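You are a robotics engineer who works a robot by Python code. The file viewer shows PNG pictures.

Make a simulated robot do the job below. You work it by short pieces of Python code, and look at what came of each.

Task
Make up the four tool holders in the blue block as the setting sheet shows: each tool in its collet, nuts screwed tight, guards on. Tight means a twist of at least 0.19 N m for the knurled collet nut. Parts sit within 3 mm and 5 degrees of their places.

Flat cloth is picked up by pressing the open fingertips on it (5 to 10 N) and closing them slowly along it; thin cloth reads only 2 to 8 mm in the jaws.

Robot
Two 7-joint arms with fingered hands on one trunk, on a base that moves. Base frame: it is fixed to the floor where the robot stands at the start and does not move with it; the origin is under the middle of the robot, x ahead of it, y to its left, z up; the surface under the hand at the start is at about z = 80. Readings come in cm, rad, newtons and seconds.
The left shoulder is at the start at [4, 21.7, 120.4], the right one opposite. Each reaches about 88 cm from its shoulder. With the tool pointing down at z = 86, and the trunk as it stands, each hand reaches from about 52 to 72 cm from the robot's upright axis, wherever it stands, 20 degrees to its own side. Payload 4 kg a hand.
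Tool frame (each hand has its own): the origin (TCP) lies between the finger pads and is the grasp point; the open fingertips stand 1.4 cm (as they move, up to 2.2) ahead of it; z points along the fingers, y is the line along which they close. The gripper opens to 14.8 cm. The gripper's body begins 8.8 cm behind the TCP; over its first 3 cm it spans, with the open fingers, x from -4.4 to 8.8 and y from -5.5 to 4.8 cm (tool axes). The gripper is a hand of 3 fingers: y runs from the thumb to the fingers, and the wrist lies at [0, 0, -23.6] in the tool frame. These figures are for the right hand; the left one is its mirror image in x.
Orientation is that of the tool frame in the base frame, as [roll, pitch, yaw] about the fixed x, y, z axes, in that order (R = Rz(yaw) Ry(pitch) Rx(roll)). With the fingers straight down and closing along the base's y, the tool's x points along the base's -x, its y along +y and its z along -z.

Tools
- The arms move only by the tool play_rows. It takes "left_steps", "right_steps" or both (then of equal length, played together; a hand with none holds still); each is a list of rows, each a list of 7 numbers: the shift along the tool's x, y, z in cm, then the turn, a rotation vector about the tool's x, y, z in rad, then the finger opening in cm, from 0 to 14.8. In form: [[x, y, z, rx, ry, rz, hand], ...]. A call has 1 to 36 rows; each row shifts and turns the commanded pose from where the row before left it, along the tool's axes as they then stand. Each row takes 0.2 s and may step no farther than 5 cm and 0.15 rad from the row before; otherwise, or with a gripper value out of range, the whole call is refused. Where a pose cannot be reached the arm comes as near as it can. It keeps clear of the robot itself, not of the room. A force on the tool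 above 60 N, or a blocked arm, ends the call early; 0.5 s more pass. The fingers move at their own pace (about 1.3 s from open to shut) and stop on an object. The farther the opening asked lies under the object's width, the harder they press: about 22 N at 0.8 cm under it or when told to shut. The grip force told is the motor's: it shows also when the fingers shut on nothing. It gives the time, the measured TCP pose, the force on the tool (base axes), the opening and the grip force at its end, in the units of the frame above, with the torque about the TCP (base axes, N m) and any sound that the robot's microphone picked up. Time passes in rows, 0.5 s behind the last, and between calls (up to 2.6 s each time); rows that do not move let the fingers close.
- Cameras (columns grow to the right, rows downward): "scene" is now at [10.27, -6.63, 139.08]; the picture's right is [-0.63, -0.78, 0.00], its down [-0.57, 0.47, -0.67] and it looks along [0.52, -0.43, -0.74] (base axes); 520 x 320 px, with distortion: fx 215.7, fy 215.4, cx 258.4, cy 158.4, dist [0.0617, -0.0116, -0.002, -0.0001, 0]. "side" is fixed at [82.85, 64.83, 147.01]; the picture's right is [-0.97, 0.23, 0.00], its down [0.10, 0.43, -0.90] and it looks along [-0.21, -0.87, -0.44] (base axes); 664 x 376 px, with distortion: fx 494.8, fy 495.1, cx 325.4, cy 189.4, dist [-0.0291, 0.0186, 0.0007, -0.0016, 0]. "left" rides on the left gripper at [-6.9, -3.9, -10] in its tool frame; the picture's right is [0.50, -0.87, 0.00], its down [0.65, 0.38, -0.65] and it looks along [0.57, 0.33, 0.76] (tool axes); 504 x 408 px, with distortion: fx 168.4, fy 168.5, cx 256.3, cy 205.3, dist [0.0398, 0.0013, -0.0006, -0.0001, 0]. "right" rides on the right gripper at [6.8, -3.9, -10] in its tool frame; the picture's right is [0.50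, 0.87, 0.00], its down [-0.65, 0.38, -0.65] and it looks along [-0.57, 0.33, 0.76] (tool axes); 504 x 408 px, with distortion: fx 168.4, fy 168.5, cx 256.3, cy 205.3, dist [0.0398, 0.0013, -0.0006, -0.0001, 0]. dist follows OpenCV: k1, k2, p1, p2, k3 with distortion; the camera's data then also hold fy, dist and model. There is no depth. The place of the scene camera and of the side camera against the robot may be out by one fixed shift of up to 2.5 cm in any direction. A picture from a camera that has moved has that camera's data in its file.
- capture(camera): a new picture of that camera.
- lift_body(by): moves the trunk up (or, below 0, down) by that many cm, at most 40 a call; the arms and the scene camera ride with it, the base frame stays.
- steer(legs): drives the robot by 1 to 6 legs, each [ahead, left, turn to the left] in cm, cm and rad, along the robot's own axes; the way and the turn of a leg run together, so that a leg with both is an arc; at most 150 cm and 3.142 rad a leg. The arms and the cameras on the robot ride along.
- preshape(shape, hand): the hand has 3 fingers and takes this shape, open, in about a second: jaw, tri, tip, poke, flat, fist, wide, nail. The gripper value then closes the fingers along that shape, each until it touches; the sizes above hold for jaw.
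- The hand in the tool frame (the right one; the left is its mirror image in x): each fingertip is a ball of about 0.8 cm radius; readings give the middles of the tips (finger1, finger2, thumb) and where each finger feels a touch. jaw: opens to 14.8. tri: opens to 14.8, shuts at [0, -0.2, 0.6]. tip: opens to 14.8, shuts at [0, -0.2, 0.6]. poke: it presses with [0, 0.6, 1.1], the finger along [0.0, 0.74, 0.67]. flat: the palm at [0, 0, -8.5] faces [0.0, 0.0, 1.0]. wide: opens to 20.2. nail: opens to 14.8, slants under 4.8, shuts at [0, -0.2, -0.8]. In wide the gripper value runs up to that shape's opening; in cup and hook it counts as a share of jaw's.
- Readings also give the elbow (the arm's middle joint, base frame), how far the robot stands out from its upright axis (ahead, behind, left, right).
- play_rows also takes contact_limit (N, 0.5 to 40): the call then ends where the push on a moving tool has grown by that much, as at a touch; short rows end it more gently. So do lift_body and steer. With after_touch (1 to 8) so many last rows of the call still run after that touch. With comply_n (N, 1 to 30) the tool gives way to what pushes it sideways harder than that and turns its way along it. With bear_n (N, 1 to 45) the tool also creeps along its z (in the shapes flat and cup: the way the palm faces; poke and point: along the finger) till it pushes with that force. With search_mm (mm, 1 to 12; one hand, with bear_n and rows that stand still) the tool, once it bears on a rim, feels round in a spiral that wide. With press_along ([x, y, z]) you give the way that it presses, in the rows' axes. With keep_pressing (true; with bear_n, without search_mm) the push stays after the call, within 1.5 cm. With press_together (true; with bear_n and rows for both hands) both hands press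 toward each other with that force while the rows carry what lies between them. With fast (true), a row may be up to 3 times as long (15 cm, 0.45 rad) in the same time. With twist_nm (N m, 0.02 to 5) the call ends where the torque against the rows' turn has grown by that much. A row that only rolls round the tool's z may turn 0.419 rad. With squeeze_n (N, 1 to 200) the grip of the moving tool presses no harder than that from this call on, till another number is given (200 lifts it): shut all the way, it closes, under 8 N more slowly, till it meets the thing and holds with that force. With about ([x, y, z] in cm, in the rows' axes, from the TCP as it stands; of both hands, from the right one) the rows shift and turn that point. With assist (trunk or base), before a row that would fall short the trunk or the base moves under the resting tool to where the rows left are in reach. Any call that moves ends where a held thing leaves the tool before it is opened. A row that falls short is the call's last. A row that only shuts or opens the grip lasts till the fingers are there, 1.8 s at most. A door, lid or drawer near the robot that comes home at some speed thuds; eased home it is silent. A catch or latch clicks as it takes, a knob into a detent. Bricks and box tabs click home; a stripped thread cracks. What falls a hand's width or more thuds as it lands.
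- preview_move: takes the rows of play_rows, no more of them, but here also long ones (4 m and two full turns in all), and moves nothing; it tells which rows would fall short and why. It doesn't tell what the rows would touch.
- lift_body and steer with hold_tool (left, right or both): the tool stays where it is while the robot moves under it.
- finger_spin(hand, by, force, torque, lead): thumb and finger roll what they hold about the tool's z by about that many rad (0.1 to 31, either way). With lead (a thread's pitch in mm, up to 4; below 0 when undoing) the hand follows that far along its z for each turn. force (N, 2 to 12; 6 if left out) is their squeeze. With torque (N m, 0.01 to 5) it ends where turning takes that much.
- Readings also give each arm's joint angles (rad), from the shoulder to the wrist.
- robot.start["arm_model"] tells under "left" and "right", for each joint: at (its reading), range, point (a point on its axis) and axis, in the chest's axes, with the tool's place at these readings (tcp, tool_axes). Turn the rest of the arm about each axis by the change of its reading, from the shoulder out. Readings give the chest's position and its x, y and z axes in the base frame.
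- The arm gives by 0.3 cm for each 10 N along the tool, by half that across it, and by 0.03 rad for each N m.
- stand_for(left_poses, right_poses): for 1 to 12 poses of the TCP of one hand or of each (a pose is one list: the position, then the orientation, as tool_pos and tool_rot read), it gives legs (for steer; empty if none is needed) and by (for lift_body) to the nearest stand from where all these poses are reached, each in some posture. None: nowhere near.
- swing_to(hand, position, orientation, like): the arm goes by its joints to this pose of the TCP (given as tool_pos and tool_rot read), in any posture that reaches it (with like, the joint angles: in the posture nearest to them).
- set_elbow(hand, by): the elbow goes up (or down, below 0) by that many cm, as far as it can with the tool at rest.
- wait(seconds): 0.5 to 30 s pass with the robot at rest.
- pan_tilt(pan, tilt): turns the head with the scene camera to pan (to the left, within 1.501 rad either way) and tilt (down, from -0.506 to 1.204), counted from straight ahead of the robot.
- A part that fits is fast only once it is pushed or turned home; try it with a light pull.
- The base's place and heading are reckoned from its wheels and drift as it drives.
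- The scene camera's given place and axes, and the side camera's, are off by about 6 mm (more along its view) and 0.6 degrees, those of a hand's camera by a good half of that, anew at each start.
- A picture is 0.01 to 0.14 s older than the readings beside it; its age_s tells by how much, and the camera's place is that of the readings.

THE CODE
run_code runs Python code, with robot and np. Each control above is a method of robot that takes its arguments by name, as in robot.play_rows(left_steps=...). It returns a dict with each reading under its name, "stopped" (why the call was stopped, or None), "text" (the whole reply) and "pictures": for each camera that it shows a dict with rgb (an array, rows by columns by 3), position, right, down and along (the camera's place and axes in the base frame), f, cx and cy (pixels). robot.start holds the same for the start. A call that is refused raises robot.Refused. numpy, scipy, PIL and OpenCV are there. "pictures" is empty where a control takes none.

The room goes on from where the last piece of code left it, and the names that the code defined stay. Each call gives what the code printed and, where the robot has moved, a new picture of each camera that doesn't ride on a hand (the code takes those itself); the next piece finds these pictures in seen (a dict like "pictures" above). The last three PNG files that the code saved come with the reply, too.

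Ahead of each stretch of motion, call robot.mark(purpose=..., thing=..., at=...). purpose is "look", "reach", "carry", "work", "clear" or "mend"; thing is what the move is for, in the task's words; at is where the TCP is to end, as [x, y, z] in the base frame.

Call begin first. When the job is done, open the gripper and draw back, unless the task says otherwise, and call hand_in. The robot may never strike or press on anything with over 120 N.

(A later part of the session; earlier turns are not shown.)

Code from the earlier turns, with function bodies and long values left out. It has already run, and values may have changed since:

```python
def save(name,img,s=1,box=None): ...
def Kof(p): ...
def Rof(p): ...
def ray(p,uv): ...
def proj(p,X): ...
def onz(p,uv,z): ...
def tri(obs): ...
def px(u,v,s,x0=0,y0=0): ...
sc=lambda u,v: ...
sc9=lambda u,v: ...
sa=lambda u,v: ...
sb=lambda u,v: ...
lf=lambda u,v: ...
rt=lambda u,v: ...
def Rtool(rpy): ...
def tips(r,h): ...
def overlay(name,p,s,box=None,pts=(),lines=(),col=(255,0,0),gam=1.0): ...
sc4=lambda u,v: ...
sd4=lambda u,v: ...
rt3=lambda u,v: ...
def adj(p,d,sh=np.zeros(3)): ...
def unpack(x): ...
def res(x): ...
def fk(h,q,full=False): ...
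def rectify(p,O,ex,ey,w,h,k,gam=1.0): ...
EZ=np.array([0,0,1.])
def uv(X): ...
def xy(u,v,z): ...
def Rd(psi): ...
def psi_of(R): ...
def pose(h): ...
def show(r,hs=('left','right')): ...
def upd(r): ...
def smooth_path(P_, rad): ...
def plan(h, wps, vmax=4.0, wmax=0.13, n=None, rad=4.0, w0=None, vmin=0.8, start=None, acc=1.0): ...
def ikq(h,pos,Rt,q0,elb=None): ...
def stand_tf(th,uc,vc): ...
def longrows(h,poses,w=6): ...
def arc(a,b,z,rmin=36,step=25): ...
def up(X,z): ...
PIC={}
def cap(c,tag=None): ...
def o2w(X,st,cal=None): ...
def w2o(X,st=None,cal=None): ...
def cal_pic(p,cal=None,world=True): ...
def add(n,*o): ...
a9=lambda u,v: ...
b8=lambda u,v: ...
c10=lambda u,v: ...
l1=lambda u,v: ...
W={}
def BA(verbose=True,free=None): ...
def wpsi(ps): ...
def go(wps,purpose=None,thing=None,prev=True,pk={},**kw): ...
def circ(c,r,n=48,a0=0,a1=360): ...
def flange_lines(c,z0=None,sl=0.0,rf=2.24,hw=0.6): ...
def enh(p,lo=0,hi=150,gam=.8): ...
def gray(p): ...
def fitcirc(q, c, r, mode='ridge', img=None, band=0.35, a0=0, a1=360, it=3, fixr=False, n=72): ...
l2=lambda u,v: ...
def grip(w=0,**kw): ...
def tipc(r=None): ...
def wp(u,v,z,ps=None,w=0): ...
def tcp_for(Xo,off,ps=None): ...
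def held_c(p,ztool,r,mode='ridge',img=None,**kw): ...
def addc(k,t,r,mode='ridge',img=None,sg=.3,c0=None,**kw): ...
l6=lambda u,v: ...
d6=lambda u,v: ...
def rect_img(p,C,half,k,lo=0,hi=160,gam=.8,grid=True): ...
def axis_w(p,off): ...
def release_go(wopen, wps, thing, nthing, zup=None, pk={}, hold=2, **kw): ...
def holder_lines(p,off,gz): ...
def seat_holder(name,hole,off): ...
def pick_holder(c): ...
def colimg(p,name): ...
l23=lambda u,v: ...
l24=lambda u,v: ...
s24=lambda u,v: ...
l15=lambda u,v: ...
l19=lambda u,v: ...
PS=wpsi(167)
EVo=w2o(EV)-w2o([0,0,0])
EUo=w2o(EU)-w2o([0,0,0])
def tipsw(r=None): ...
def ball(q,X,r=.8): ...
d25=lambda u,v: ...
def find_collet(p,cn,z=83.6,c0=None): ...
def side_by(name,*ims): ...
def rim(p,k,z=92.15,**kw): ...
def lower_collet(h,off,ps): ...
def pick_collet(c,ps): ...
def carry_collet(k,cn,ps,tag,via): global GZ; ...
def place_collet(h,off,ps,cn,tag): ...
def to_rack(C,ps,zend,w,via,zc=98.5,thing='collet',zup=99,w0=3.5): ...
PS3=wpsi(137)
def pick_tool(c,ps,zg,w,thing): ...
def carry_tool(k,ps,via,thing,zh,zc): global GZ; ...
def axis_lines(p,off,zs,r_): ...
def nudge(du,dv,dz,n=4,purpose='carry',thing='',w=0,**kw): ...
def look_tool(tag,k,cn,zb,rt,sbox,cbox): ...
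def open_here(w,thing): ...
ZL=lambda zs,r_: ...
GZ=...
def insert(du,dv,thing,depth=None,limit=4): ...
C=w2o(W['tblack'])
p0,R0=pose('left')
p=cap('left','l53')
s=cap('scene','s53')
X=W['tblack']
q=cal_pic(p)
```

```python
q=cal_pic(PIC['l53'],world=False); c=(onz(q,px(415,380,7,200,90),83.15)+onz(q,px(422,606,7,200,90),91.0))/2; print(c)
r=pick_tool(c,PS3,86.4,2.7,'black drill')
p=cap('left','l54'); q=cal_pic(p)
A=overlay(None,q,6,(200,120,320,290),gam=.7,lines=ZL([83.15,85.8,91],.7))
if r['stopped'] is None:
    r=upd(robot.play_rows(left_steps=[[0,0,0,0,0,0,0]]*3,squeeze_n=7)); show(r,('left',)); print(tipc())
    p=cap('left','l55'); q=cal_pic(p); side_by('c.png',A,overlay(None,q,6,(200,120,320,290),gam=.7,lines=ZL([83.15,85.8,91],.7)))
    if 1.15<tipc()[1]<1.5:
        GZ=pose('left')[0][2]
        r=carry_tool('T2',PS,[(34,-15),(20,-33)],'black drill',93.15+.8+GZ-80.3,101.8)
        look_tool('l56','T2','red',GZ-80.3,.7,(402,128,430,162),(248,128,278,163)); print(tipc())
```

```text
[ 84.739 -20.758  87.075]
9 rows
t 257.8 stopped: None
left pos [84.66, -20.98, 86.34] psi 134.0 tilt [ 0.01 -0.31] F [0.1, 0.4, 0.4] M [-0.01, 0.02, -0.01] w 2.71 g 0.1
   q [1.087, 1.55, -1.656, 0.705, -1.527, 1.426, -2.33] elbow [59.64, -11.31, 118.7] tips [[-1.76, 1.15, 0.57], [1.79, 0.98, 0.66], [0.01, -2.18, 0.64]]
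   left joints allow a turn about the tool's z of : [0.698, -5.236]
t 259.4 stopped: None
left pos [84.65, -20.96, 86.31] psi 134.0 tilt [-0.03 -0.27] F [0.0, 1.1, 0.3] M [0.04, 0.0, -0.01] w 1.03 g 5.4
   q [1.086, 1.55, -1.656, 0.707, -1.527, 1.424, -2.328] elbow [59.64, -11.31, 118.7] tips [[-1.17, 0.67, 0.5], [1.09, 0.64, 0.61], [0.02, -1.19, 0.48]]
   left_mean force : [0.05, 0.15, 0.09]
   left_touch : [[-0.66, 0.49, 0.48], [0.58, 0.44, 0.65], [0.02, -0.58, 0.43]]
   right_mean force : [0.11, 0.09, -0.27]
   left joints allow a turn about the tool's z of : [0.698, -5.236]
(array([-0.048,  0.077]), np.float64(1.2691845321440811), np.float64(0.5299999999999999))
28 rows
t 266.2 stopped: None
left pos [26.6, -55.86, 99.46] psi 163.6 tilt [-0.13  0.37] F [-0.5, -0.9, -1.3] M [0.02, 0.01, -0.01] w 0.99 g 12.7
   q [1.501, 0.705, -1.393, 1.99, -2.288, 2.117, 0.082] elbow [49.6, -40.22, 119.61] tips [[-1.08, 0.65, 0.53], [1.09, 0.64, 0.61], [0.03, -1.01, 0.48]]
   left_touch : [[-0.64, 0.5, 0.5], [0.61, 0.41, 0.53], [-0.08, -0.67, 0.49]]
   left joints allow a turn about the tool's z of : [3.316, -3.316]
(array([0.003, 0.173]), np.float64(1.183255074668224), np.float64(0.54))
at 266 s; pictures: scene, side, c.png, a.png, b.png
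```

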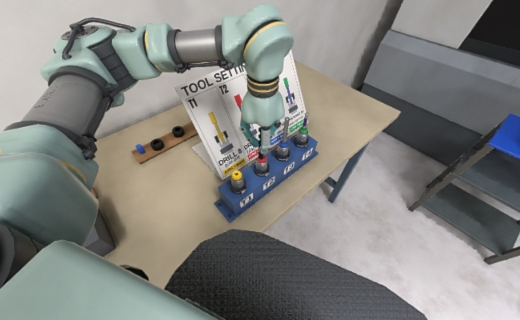

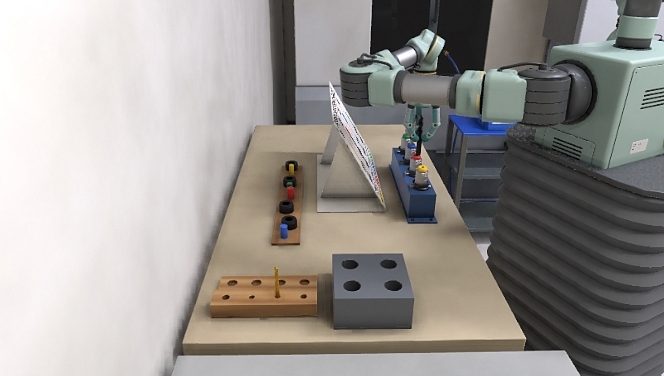

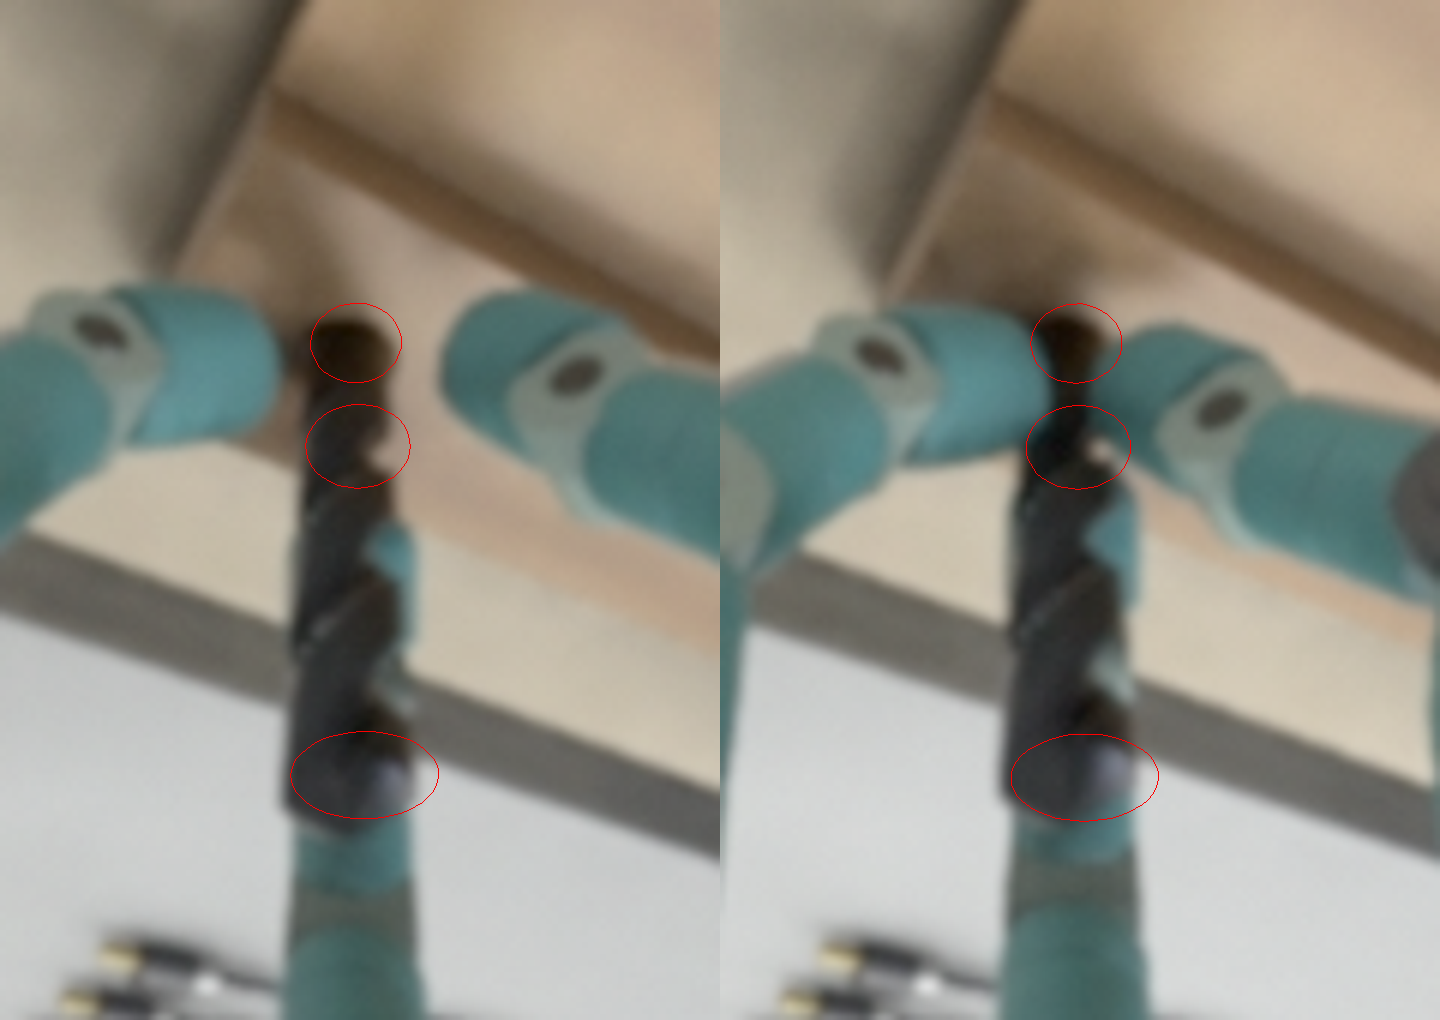

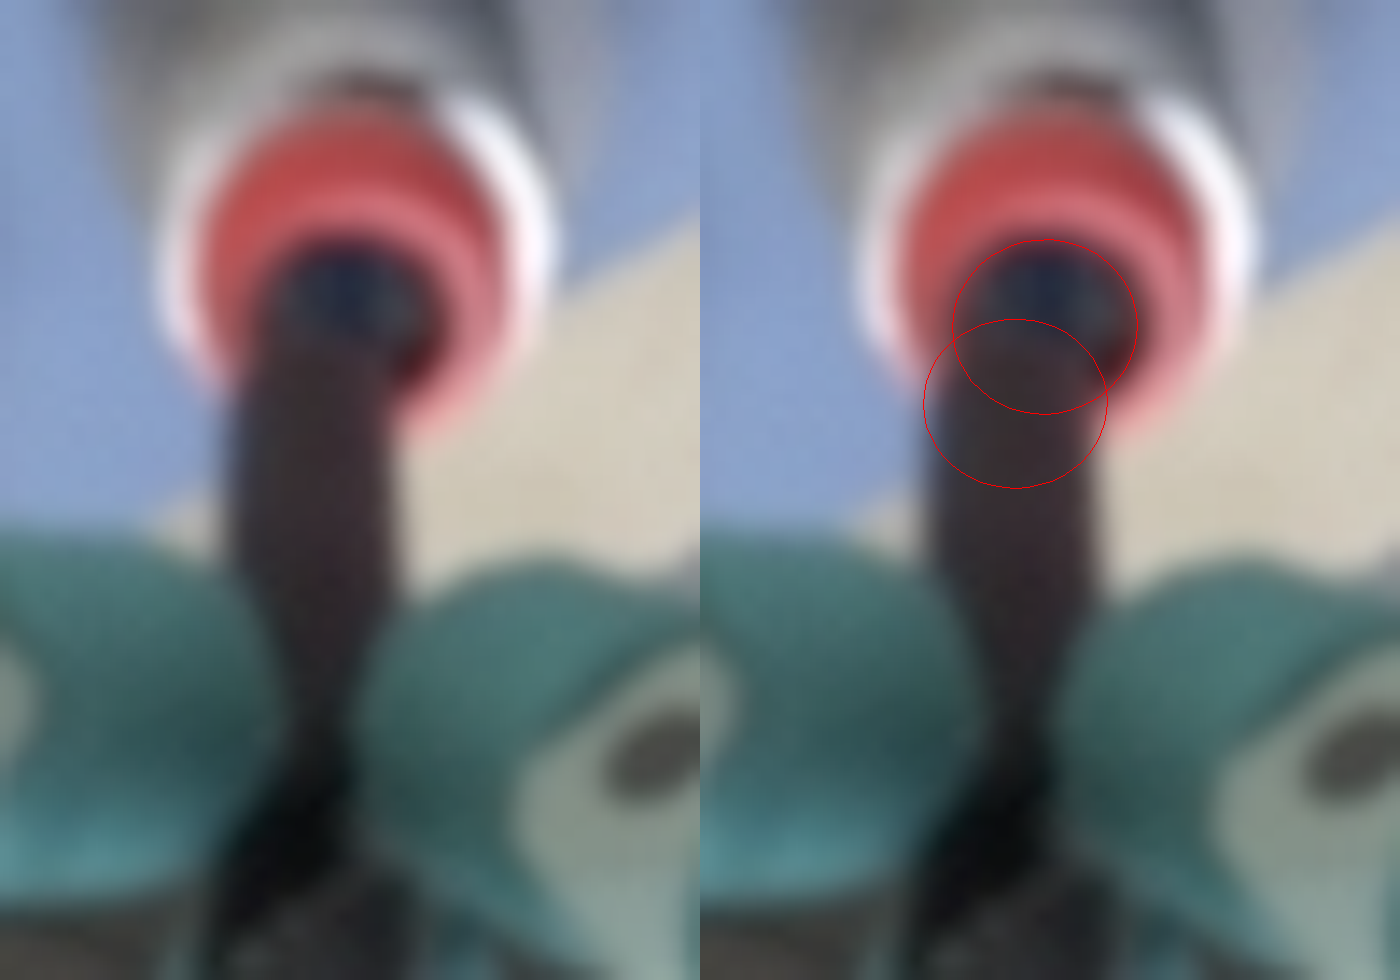

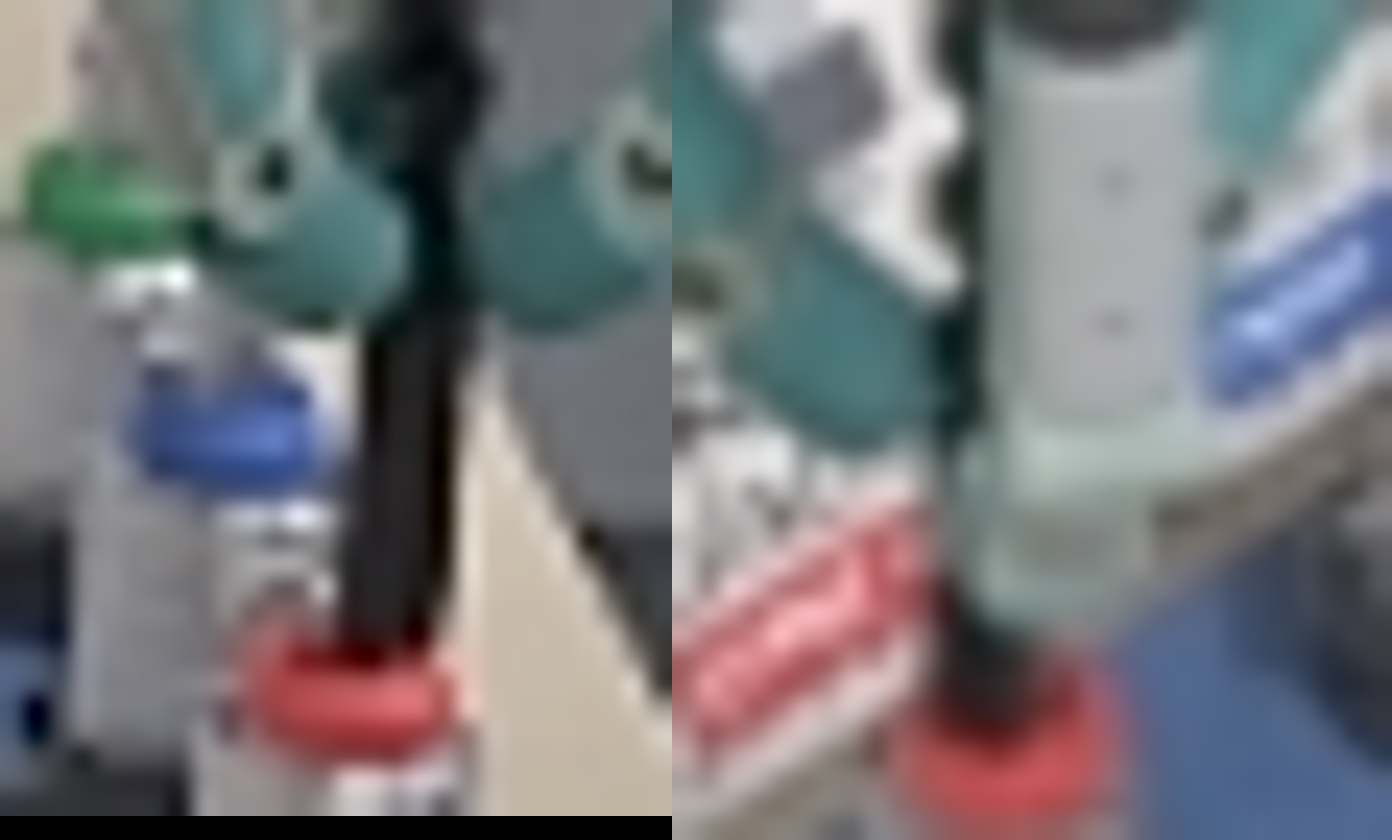

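```python
r=nudge(.3,-.5,0.05,n=3,thing='black drill',contact_limit=3)
look_tool('l57','T2','red',GZ-80.3,.7,(402,132,430,166),(248,132,278,167)); print(pose('left')[0][2]-(GZ-80.3))
```

```text
t 267.2 stopped: None
left pos [26.81, -56.44, 99.63] psi 163.6 tilt [-0.22  0.46] F [1.1, -0.2, -1.6] M [0.02, 0.0, -0.01] w 0.99 g 12.7
   q [1.508, 0.7, -1.398, 1.965, -2.285, 2.115, 0.065] elbow [49.42, -40.22, 119.4] tips [[-1.08, 0.65, 0.53], [1.09, 0.64, 0.61], [0.03, -1.01, 0.48]]
   left_touch : [[-0.59, 0.47, 0.5], [0.57, 0.47, 0.63], [0.02, -0.6, 0.56]]
   left joints allow a turn about the tool's z of : [3.316, -3.316]
93.61999999999999
at 267 s; pictures: scene, side, a.png, b.png
```

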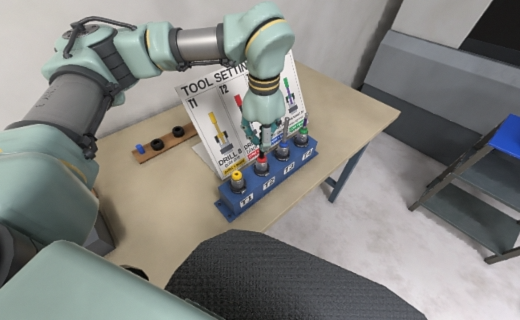

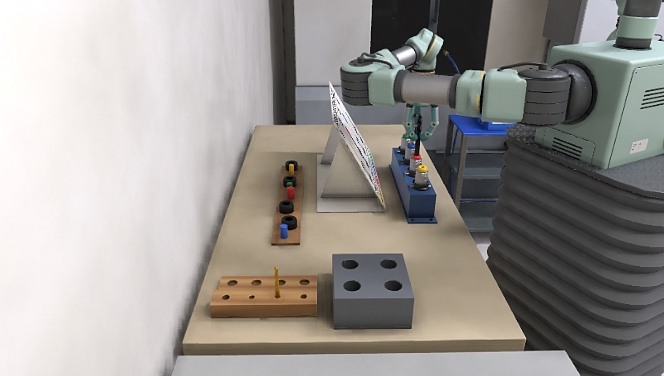

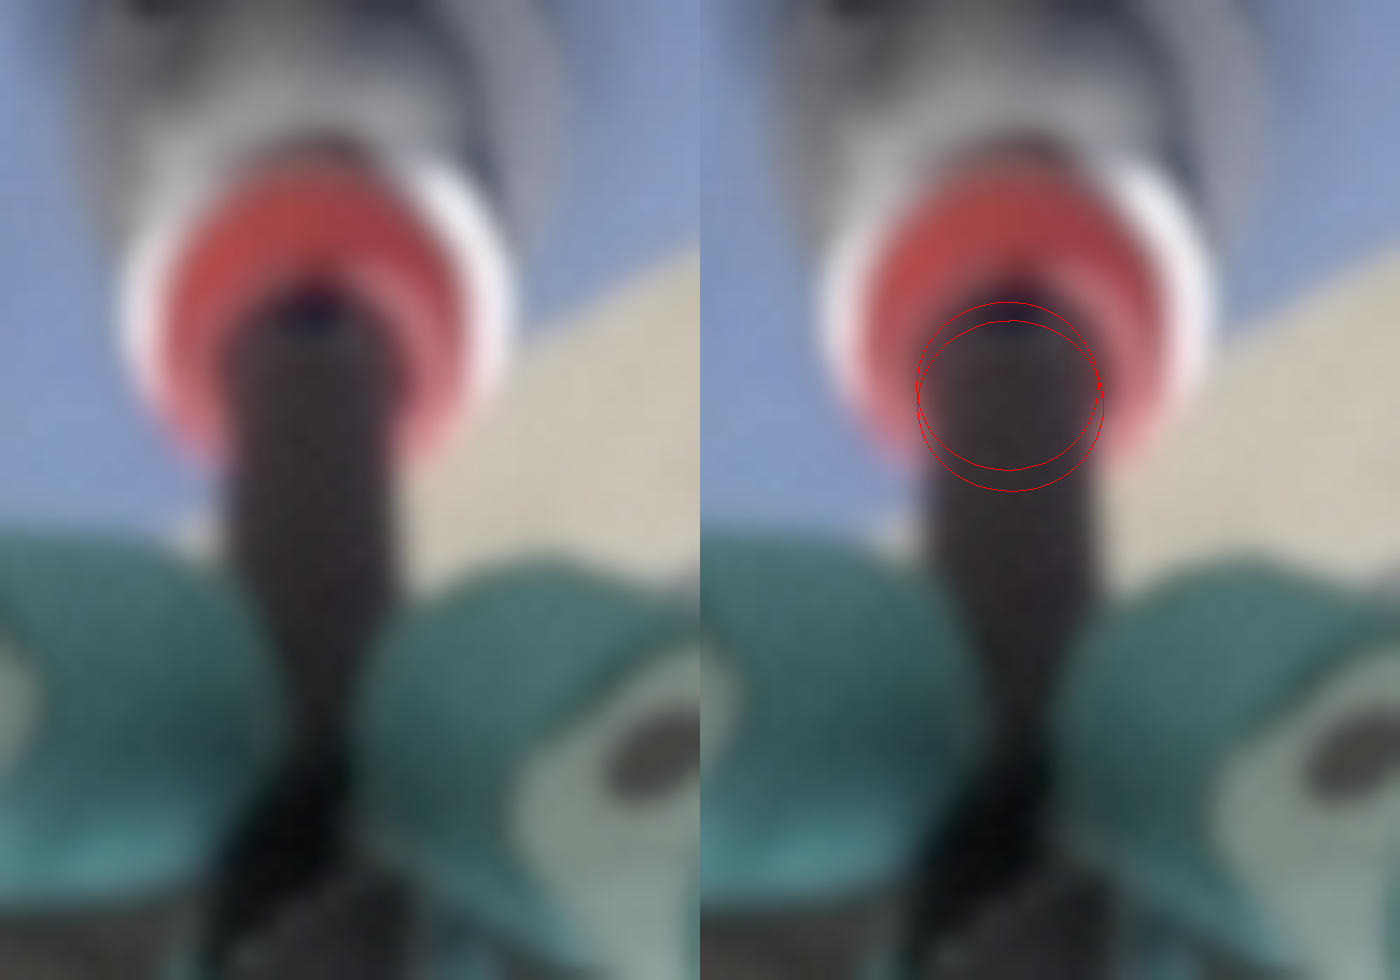

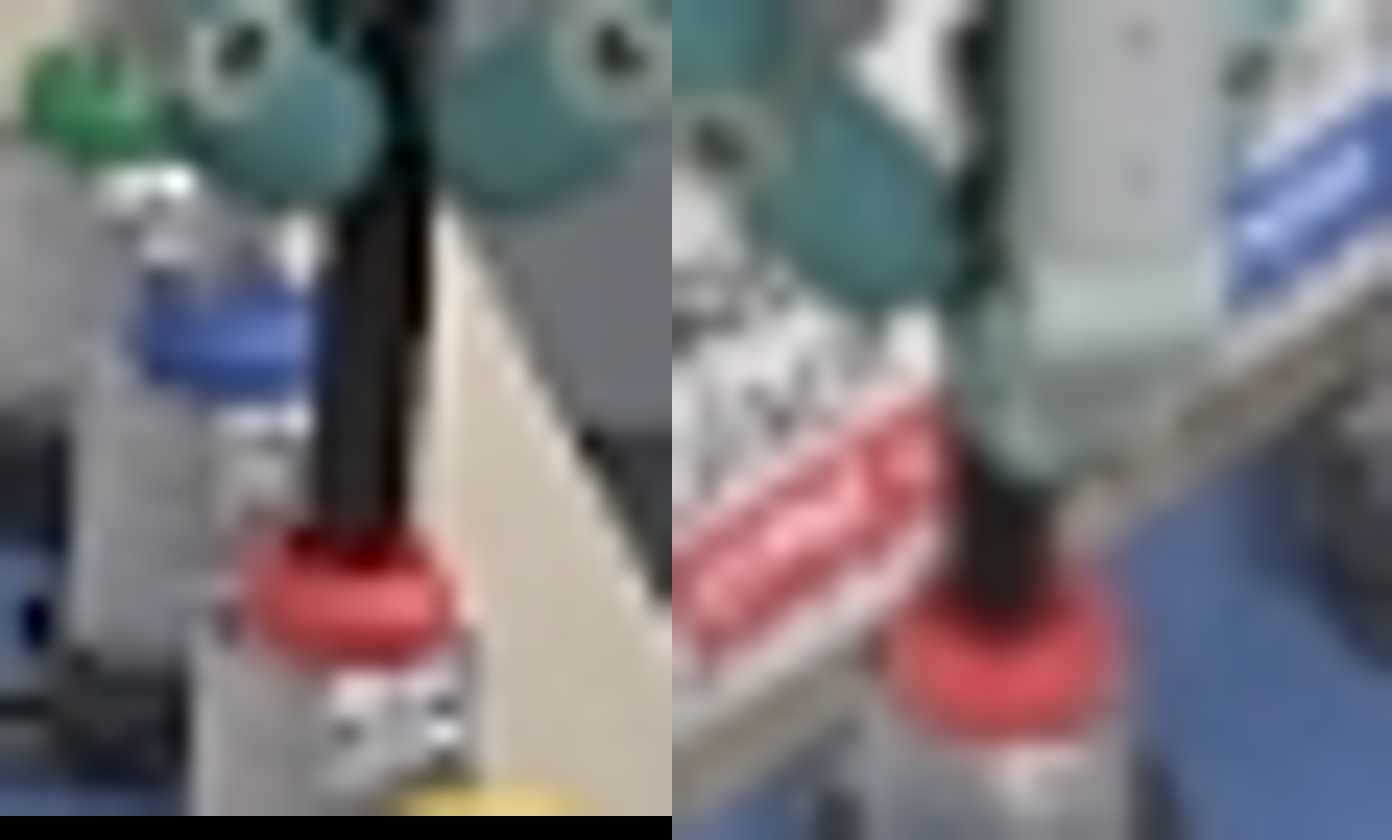

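```python
r=insert(.05,-.02,'black drill')
look_tool('l58','T2','red',GZ-80.3,.7,(402,132,430,166),(248,132,278,167))
```

```text
t 271.4 stopped: stopped in row 17 (left hand): the force on the tool changed by as much as was asked; the commanded pose now lies on the row's line, as far along as the tool got
left pos [26.79, -56.56, 95.77] psi 163.5 tilt [-0.22  0.28] F [0.4, -0.2, 1.2] M [0.04, -0.03, 0.01] w 0.98 g 12.3
   q [1.431, 0.7, -1.421, 1.967, -2.33, 2.049, 0.096] elbow [49.7, -40.0, 117.15] tips [[-1.08, 0.65, 0.53], [1.05, 0.63, 0.6], [0.06, -1.0, 0.56]]
   left_touch : [[-0.6, 0.46, 0.47], [0.58, 0.52, 0.6], [-0.01, -0.48, 0.45]]
   left joints allow a turn about the tool's z of : [3.316, -3.316]
   stopped in row 17 (left hand) : the force on the tool changed by as much as was asked; the commanded pose now lies on the row's line, as far along as the tool got
end of tool at 89.75999999999999
at 271 s; pictures: scene, side, a.png, b.png
```

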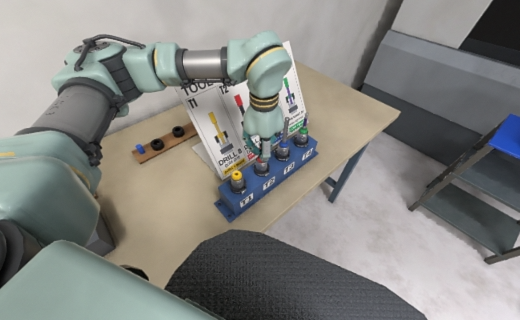

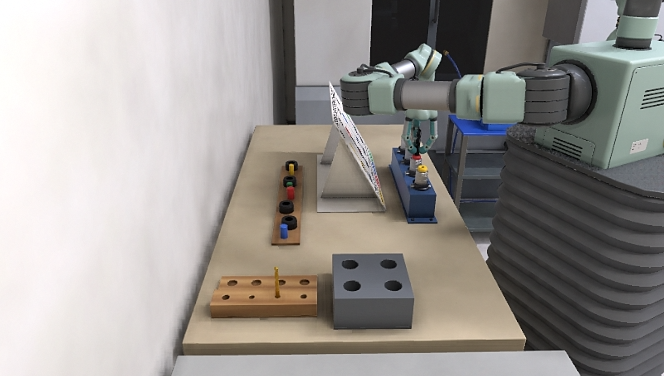

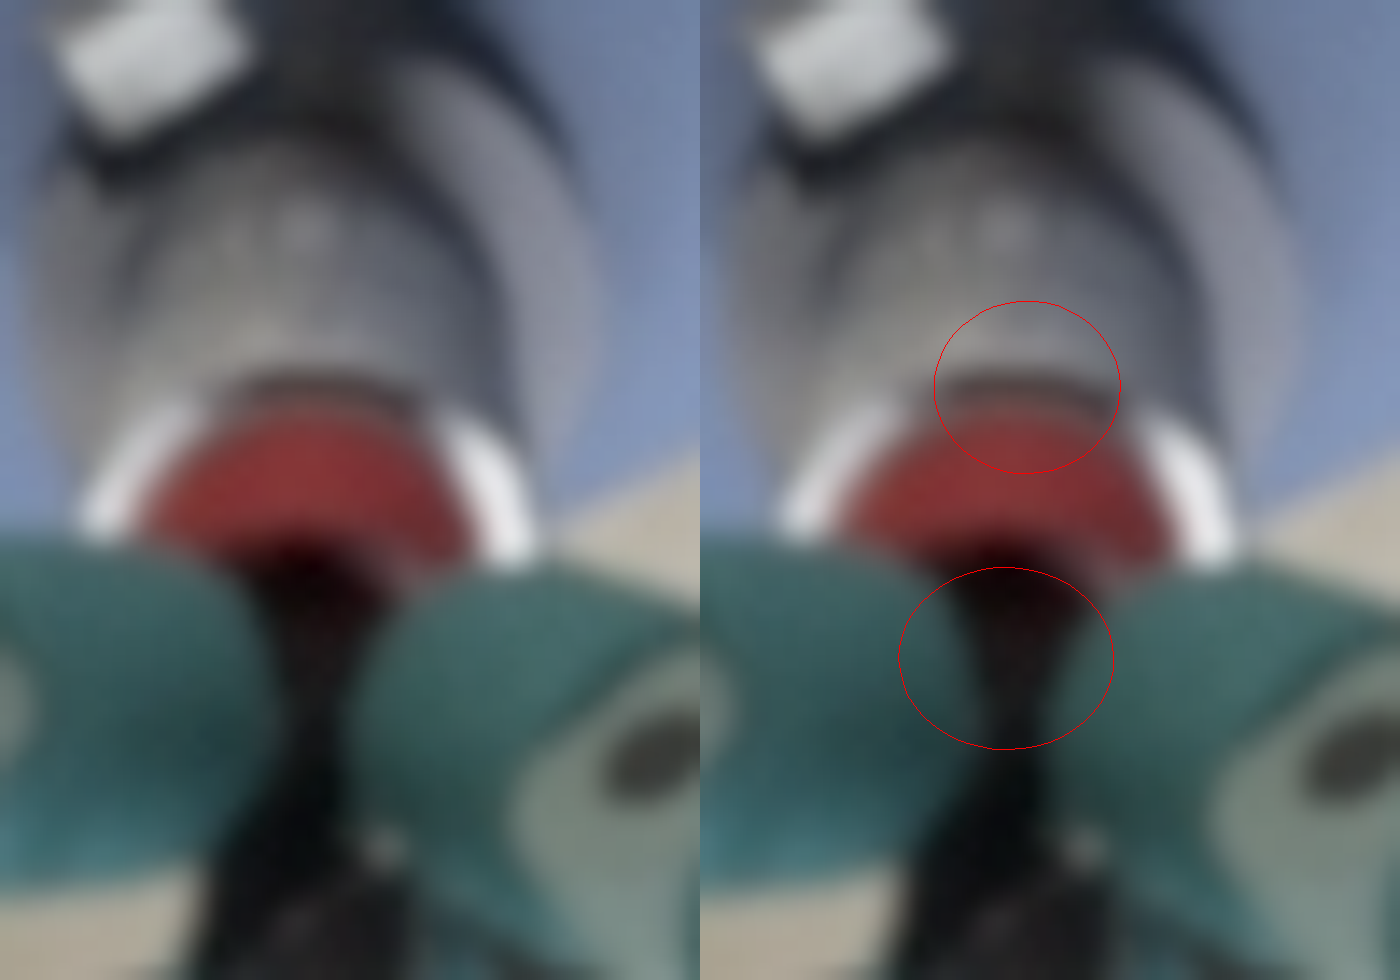

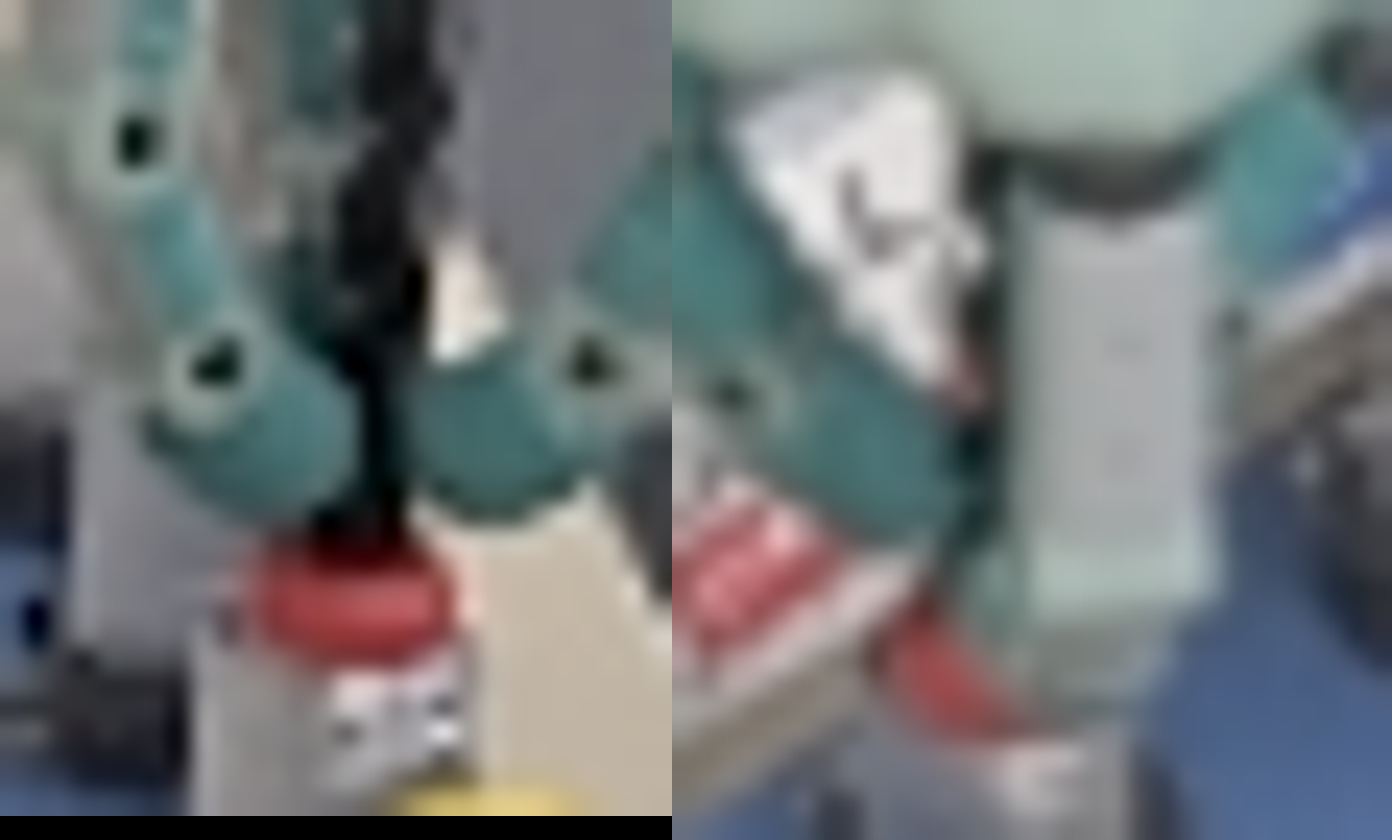

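```python
open_here(2.9,'black drill')
p=cap('left','l59')
C=w2o(W['tgold']); p0,R0=pose('left')
r=go([(p0[0],p0[1],106,PS,2.9),wp(19,-35,103,PS,2.6),wp(32,-15,99,PS,2.4),(C[0],C[1],97.5,PS,2.3),(C[0],C[1],93,PS,2.3)],'reach','gold drill',pk=dict(w0=2.9,vmax=4.3,rad=[2.5,8,8,3]))
p=cap('left','l60'); d=cap('side','d60'); s=cap('scene','s60')
X=W['tgold']; q=cal_pic(p)
side_by('a.png',overlay(None,q,7,(200,90,320,240),gam=.7,lines=[circ(X,.4),circ([X[0],X[1],83.15],.5)]),overlay(None,cal_pic(s),8,(220,110,320,200),gam=.8))
```

```text
open [26.79, -56.59, 95.77] 2.88 [0.5, -0.4, -0.3]
22 rows
t 278.3 stopped: None
left pos [74.63, -17.57, 93.37] psi 164.0 tilt [0.07 0.25] F [0.9, 0.0, -0.6] M [-0.01, -0.01, 0.02] w 2.34 g 0.0
   q [1.459, 1.962, -1.642, 1.501, -2.026, 1.677, -1.442] elbow [55.37, 2.24, 121.58] tips [[-1.71, 0.99, 0.64], [1.68, 1.02, 0.6], [-0.05, -1.89, 0.64]]
   left joints allow a turn about the tool's z of : [1.571, -4.887]
at 278 s; pictures: scene, side, a.png
```

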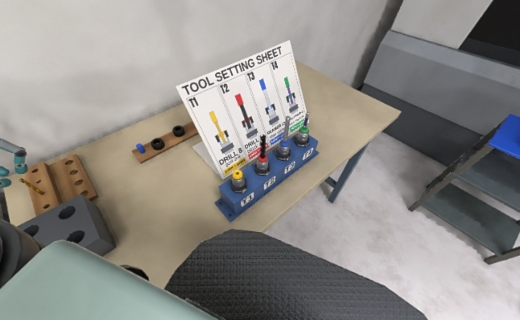

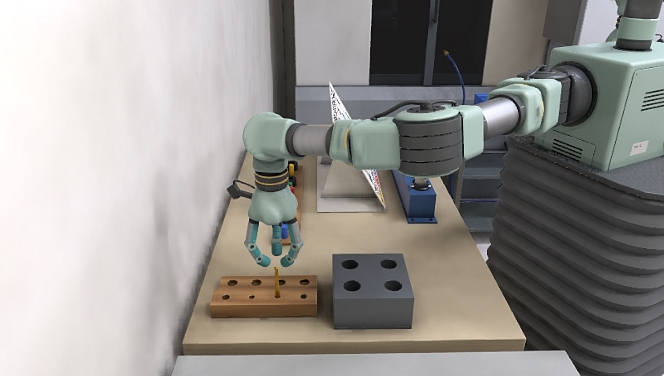

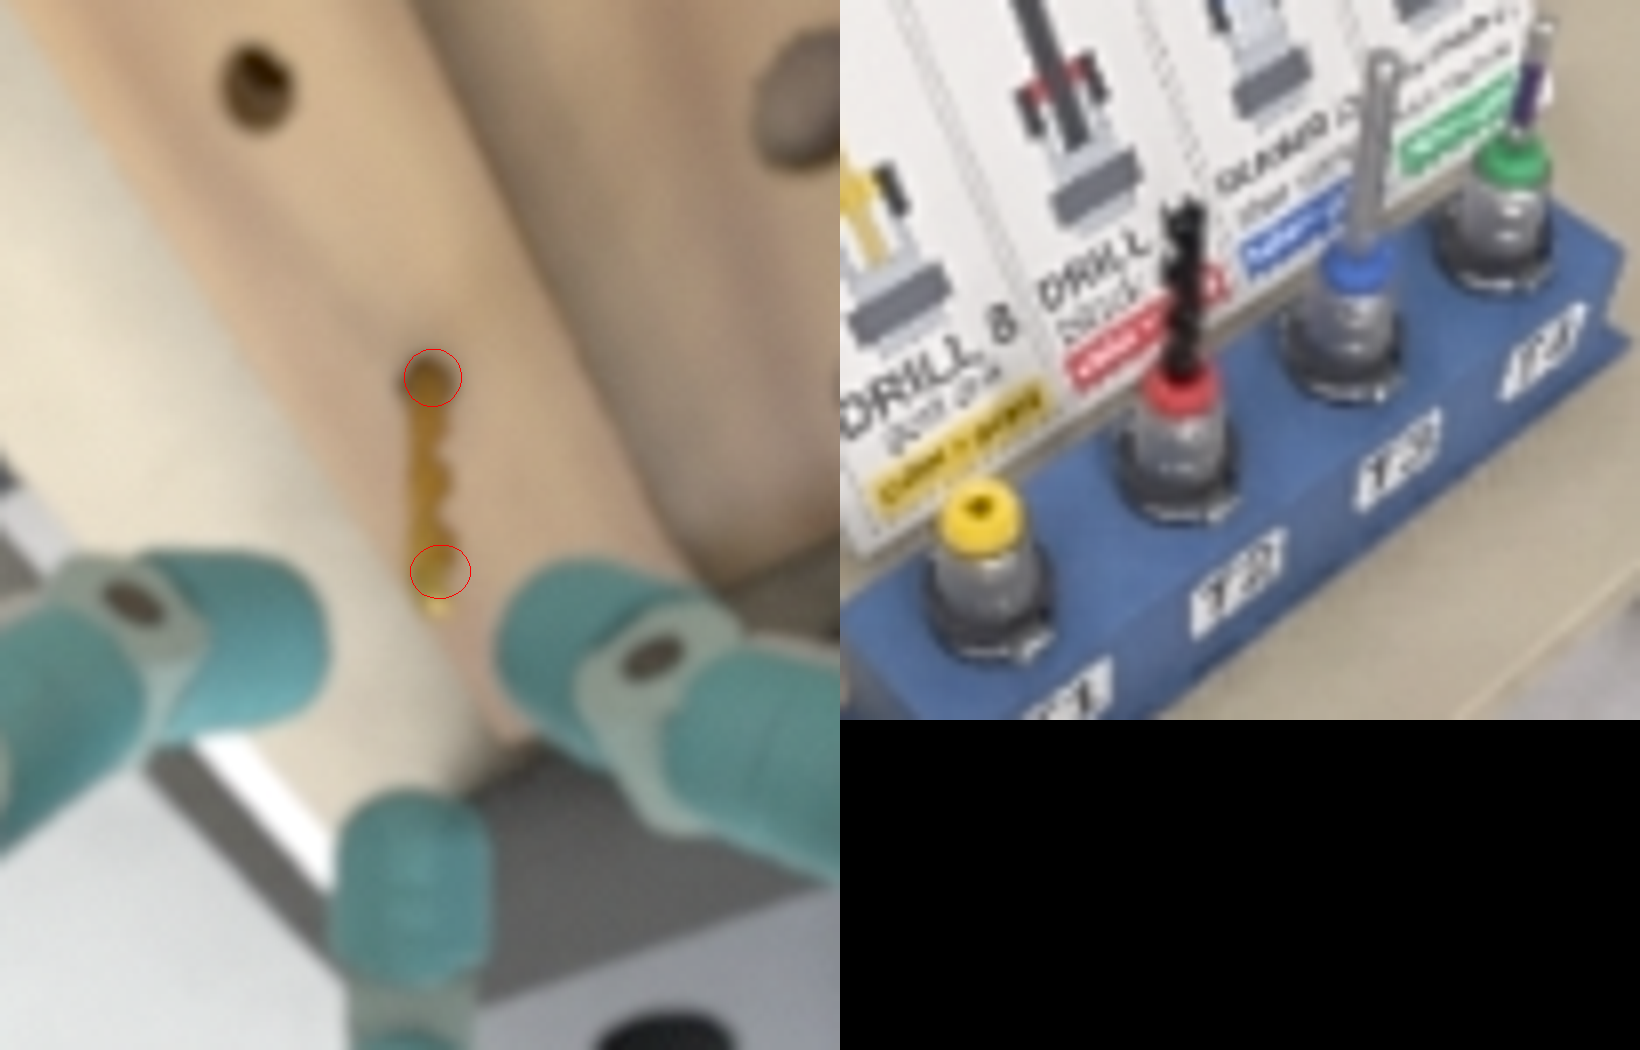

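```python
q=cal_pic(PIC['l60'],world=False); c=onz(q,px(428,383,7,200,90),83.15); print(c)
r=pick_tool(c,PS,86.3,2.2,'gold drill')
p=cap('left','l61'); q=cal_pic(p)
A=overlay(None,q,6,(200,120,320,290),gam=.7,lines=ZL([83.15,85.7,90],.4))
if r['stopped'] is None:
    r=upd(robot.play_rows(left_steps=[[0,0,0,0,0,0,0]]*3,squeeze_n=7)); show(r,('left',)); print(tipc())
    p=cap('left','l62'); q=cal_pic(p); side_by('c.png',A,overlay(None,q,6,(200,120,320,290),gam=.7,lines=ZL([83.15,85.7,90],.4)))
    d=cap('side','d62'); overlay('b.png',cal_pic(d),12,(245,245,310,310),gam=.8)
```

```text
[ 74.725 -17.853  83.15 ]
8 rows
t 281.7 stopped: None
left pos [74.89, -18.28, 86.26] psi 163.9 tilt [ 0.16 -0.08] F [-0.6, 0.2, -0.3] M [0.01, -0.01, -0.03] w 2.31 g 0.1
   q [1.581, 1.906, -1.943, 1.44, -1.937, 1.429, -1.351] elbow [56.54, 0.59, 119.68] tips [[-1.71, 0.99, 0.64], [1.6, 0.96, 0.62], [-0.05, -1.89, 0.64]]
   left joints allow a turn about the tool's z of : [1.571, -4.887]
t 283.0 stopped: None
left pos [74.76, -18.19, 86.25] psi 163.9 tilt [ 0.16 -0.08] F [-0.3, -0.4, -0.1] M [0.02, 0.04, -0.01] w 0.36 g 5.0
   q [1.581, 1.908, -1.943, 1.44, -1.937, 1.429, -1.351] elbow [56.33, 0.95, 119.83] tips [[-0.89, 0.4, 0.54], [0.82, 0.48, 0.57], [-0.03, -1.05, 0.57]]
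   left_mean force : [-0.18, 0.22, 0.45]
   left_touch : [[-0.36, 0.15, 0.59], [0.26, 0.17, 0.68], [-0.1, -0.38, 0.57]]
   right_mean force : [-0.07, -0.18, -0.06]
   left joints allow a turn about the tool's z of : [1.571, -4.887]
(array([-0.012, -0.059]), np.float64(0.9910871476872024), np.float64(0.5599999999999999))
at 283 s; pictures: scene, side, c.png, b.png
```

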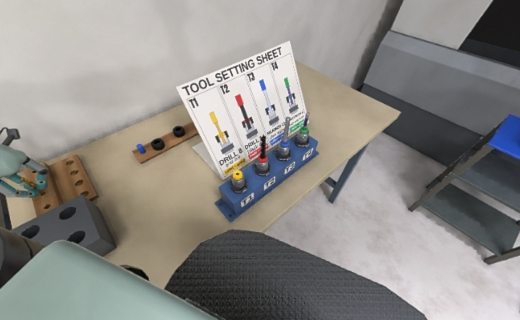

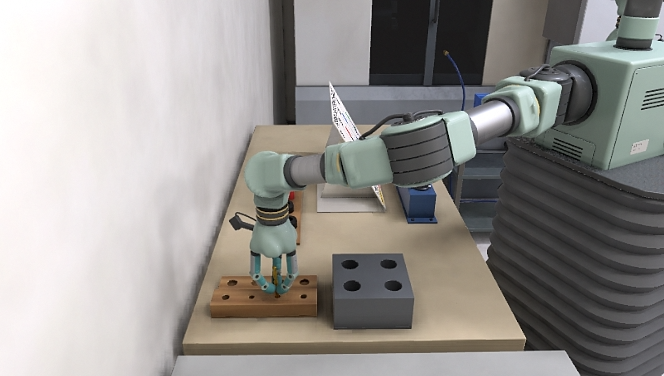

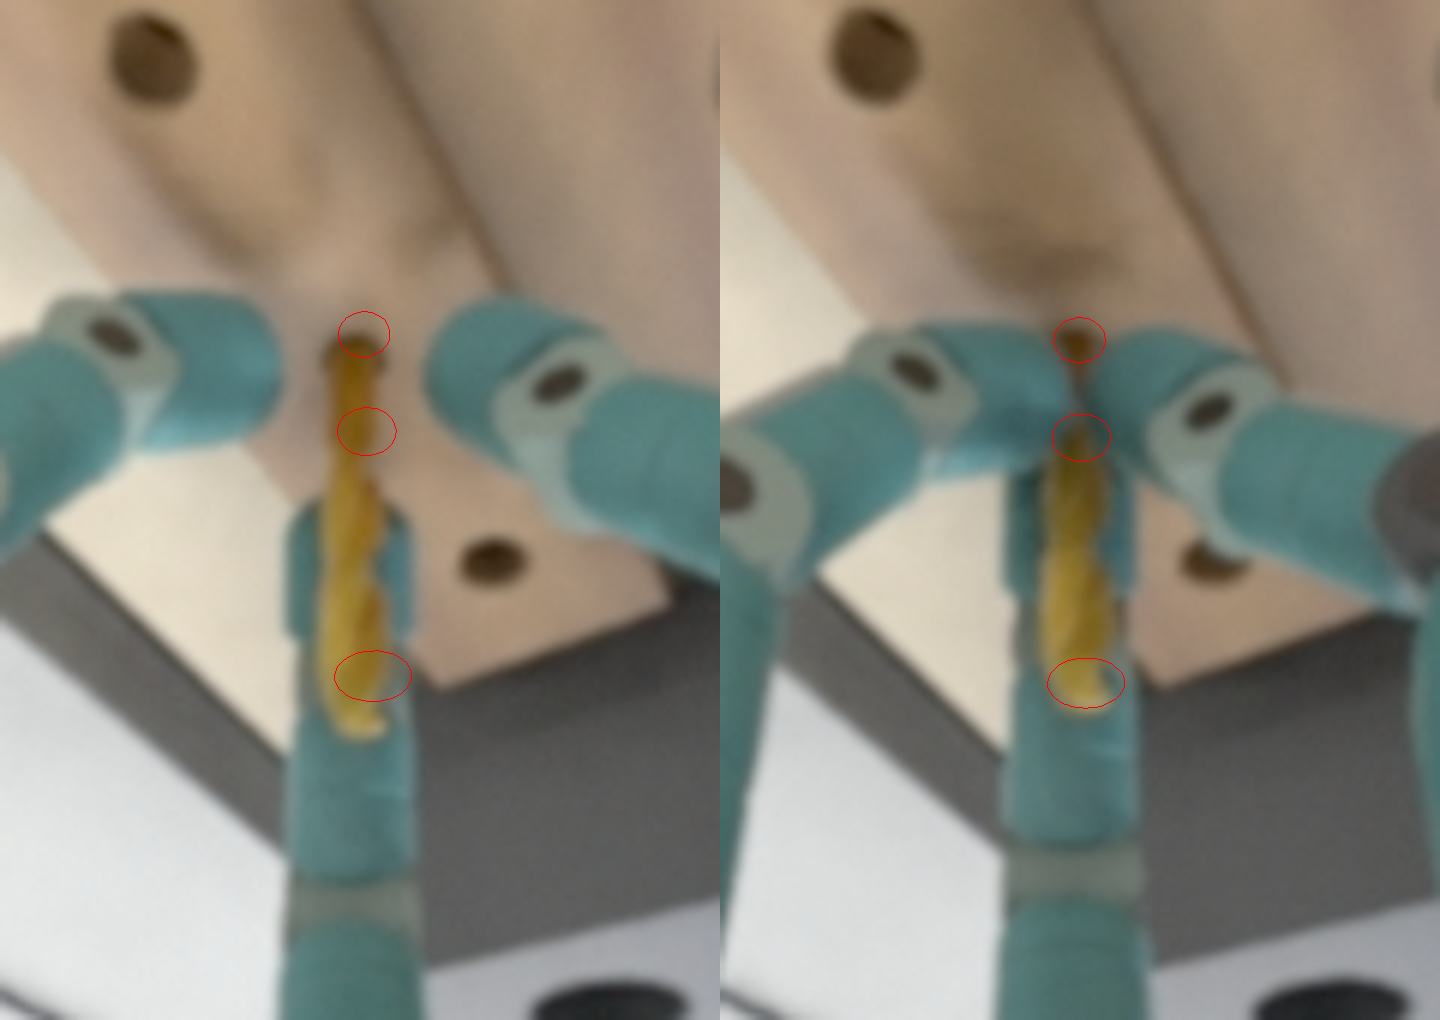

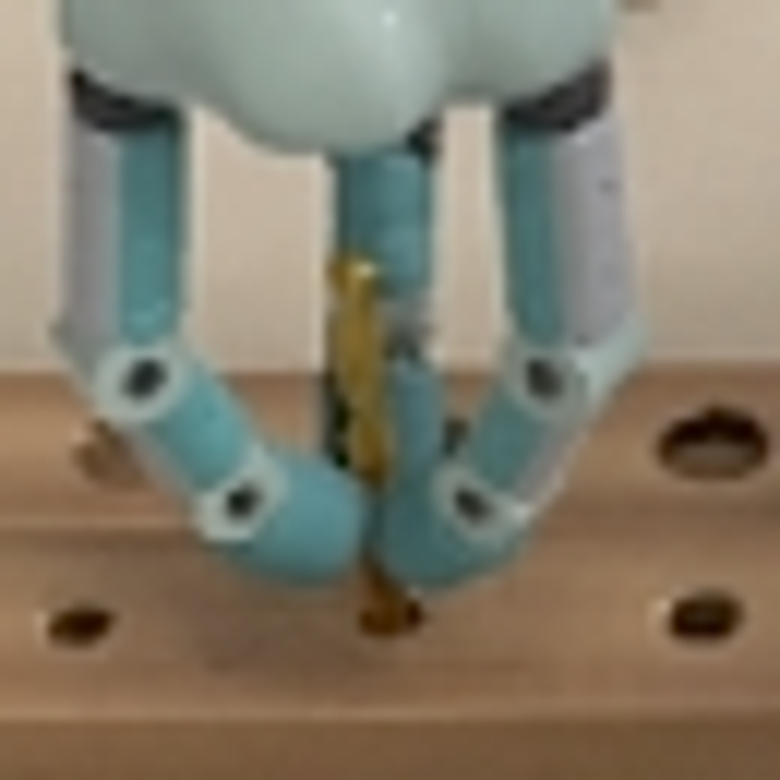

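```python
GZ=pose('left')[0][2]
r=carry_tool('T1',PS,[(32,-15),(21,-32)],'gold drill',93.15+1.1+GZ-80.3,101.8)
look_tool('l63','T1','yellow',GZ-80.3,.4,(408,138,436,176),(222,140,252,185)); print(tipc(),pose('left')[0][2]-(GZ-80.3))
p=PIC['l63']; L=axis_lines(p,tipc()[0],[GZ-80.3,GZ-90.0],.4)
side_by('c.png',overlay(None,cal_pic(p),7,(225,125,295,255),gam=.8,lines=L),overlay(None,cal_pic(PIC['dl63']),14,(402,115,442,180),gam=.8,lines=L))
```

```text
25 rows
t 289.4 stopped: None
left pos [28.88, -47.73, 100.18] psi 164.0 tilt [-0.31  0.18] F [0.0, -0.9, 0.6] M [-0.01, 0.01, 0.03] w 0.36 g 8.4
   q [1.468, 0.876, -1.319, 2.29, -2.26, 2.162, 0.188] elbow [53.68, -35.34, 118.95] tips [[-0.75, 0.44, 0.49], [0.86, 0.39, 0.69], [-0.03, -1.05, 0.57]]
   left_touch : [[-0.27, 0.04, 0.55], [0.23, 0.1, 0.6], [-0.06, -0.45, 0.57]]
   left joints allow a turn about the tool's z of : [3.316, -3.316]
(array([ 0.039, -0.098]), np.float64(0.9548421970226838), np.float64(0.5833333333333334)) 94.23
at 289 s; pictures: scene, side, a.png, b.png, c.png
```

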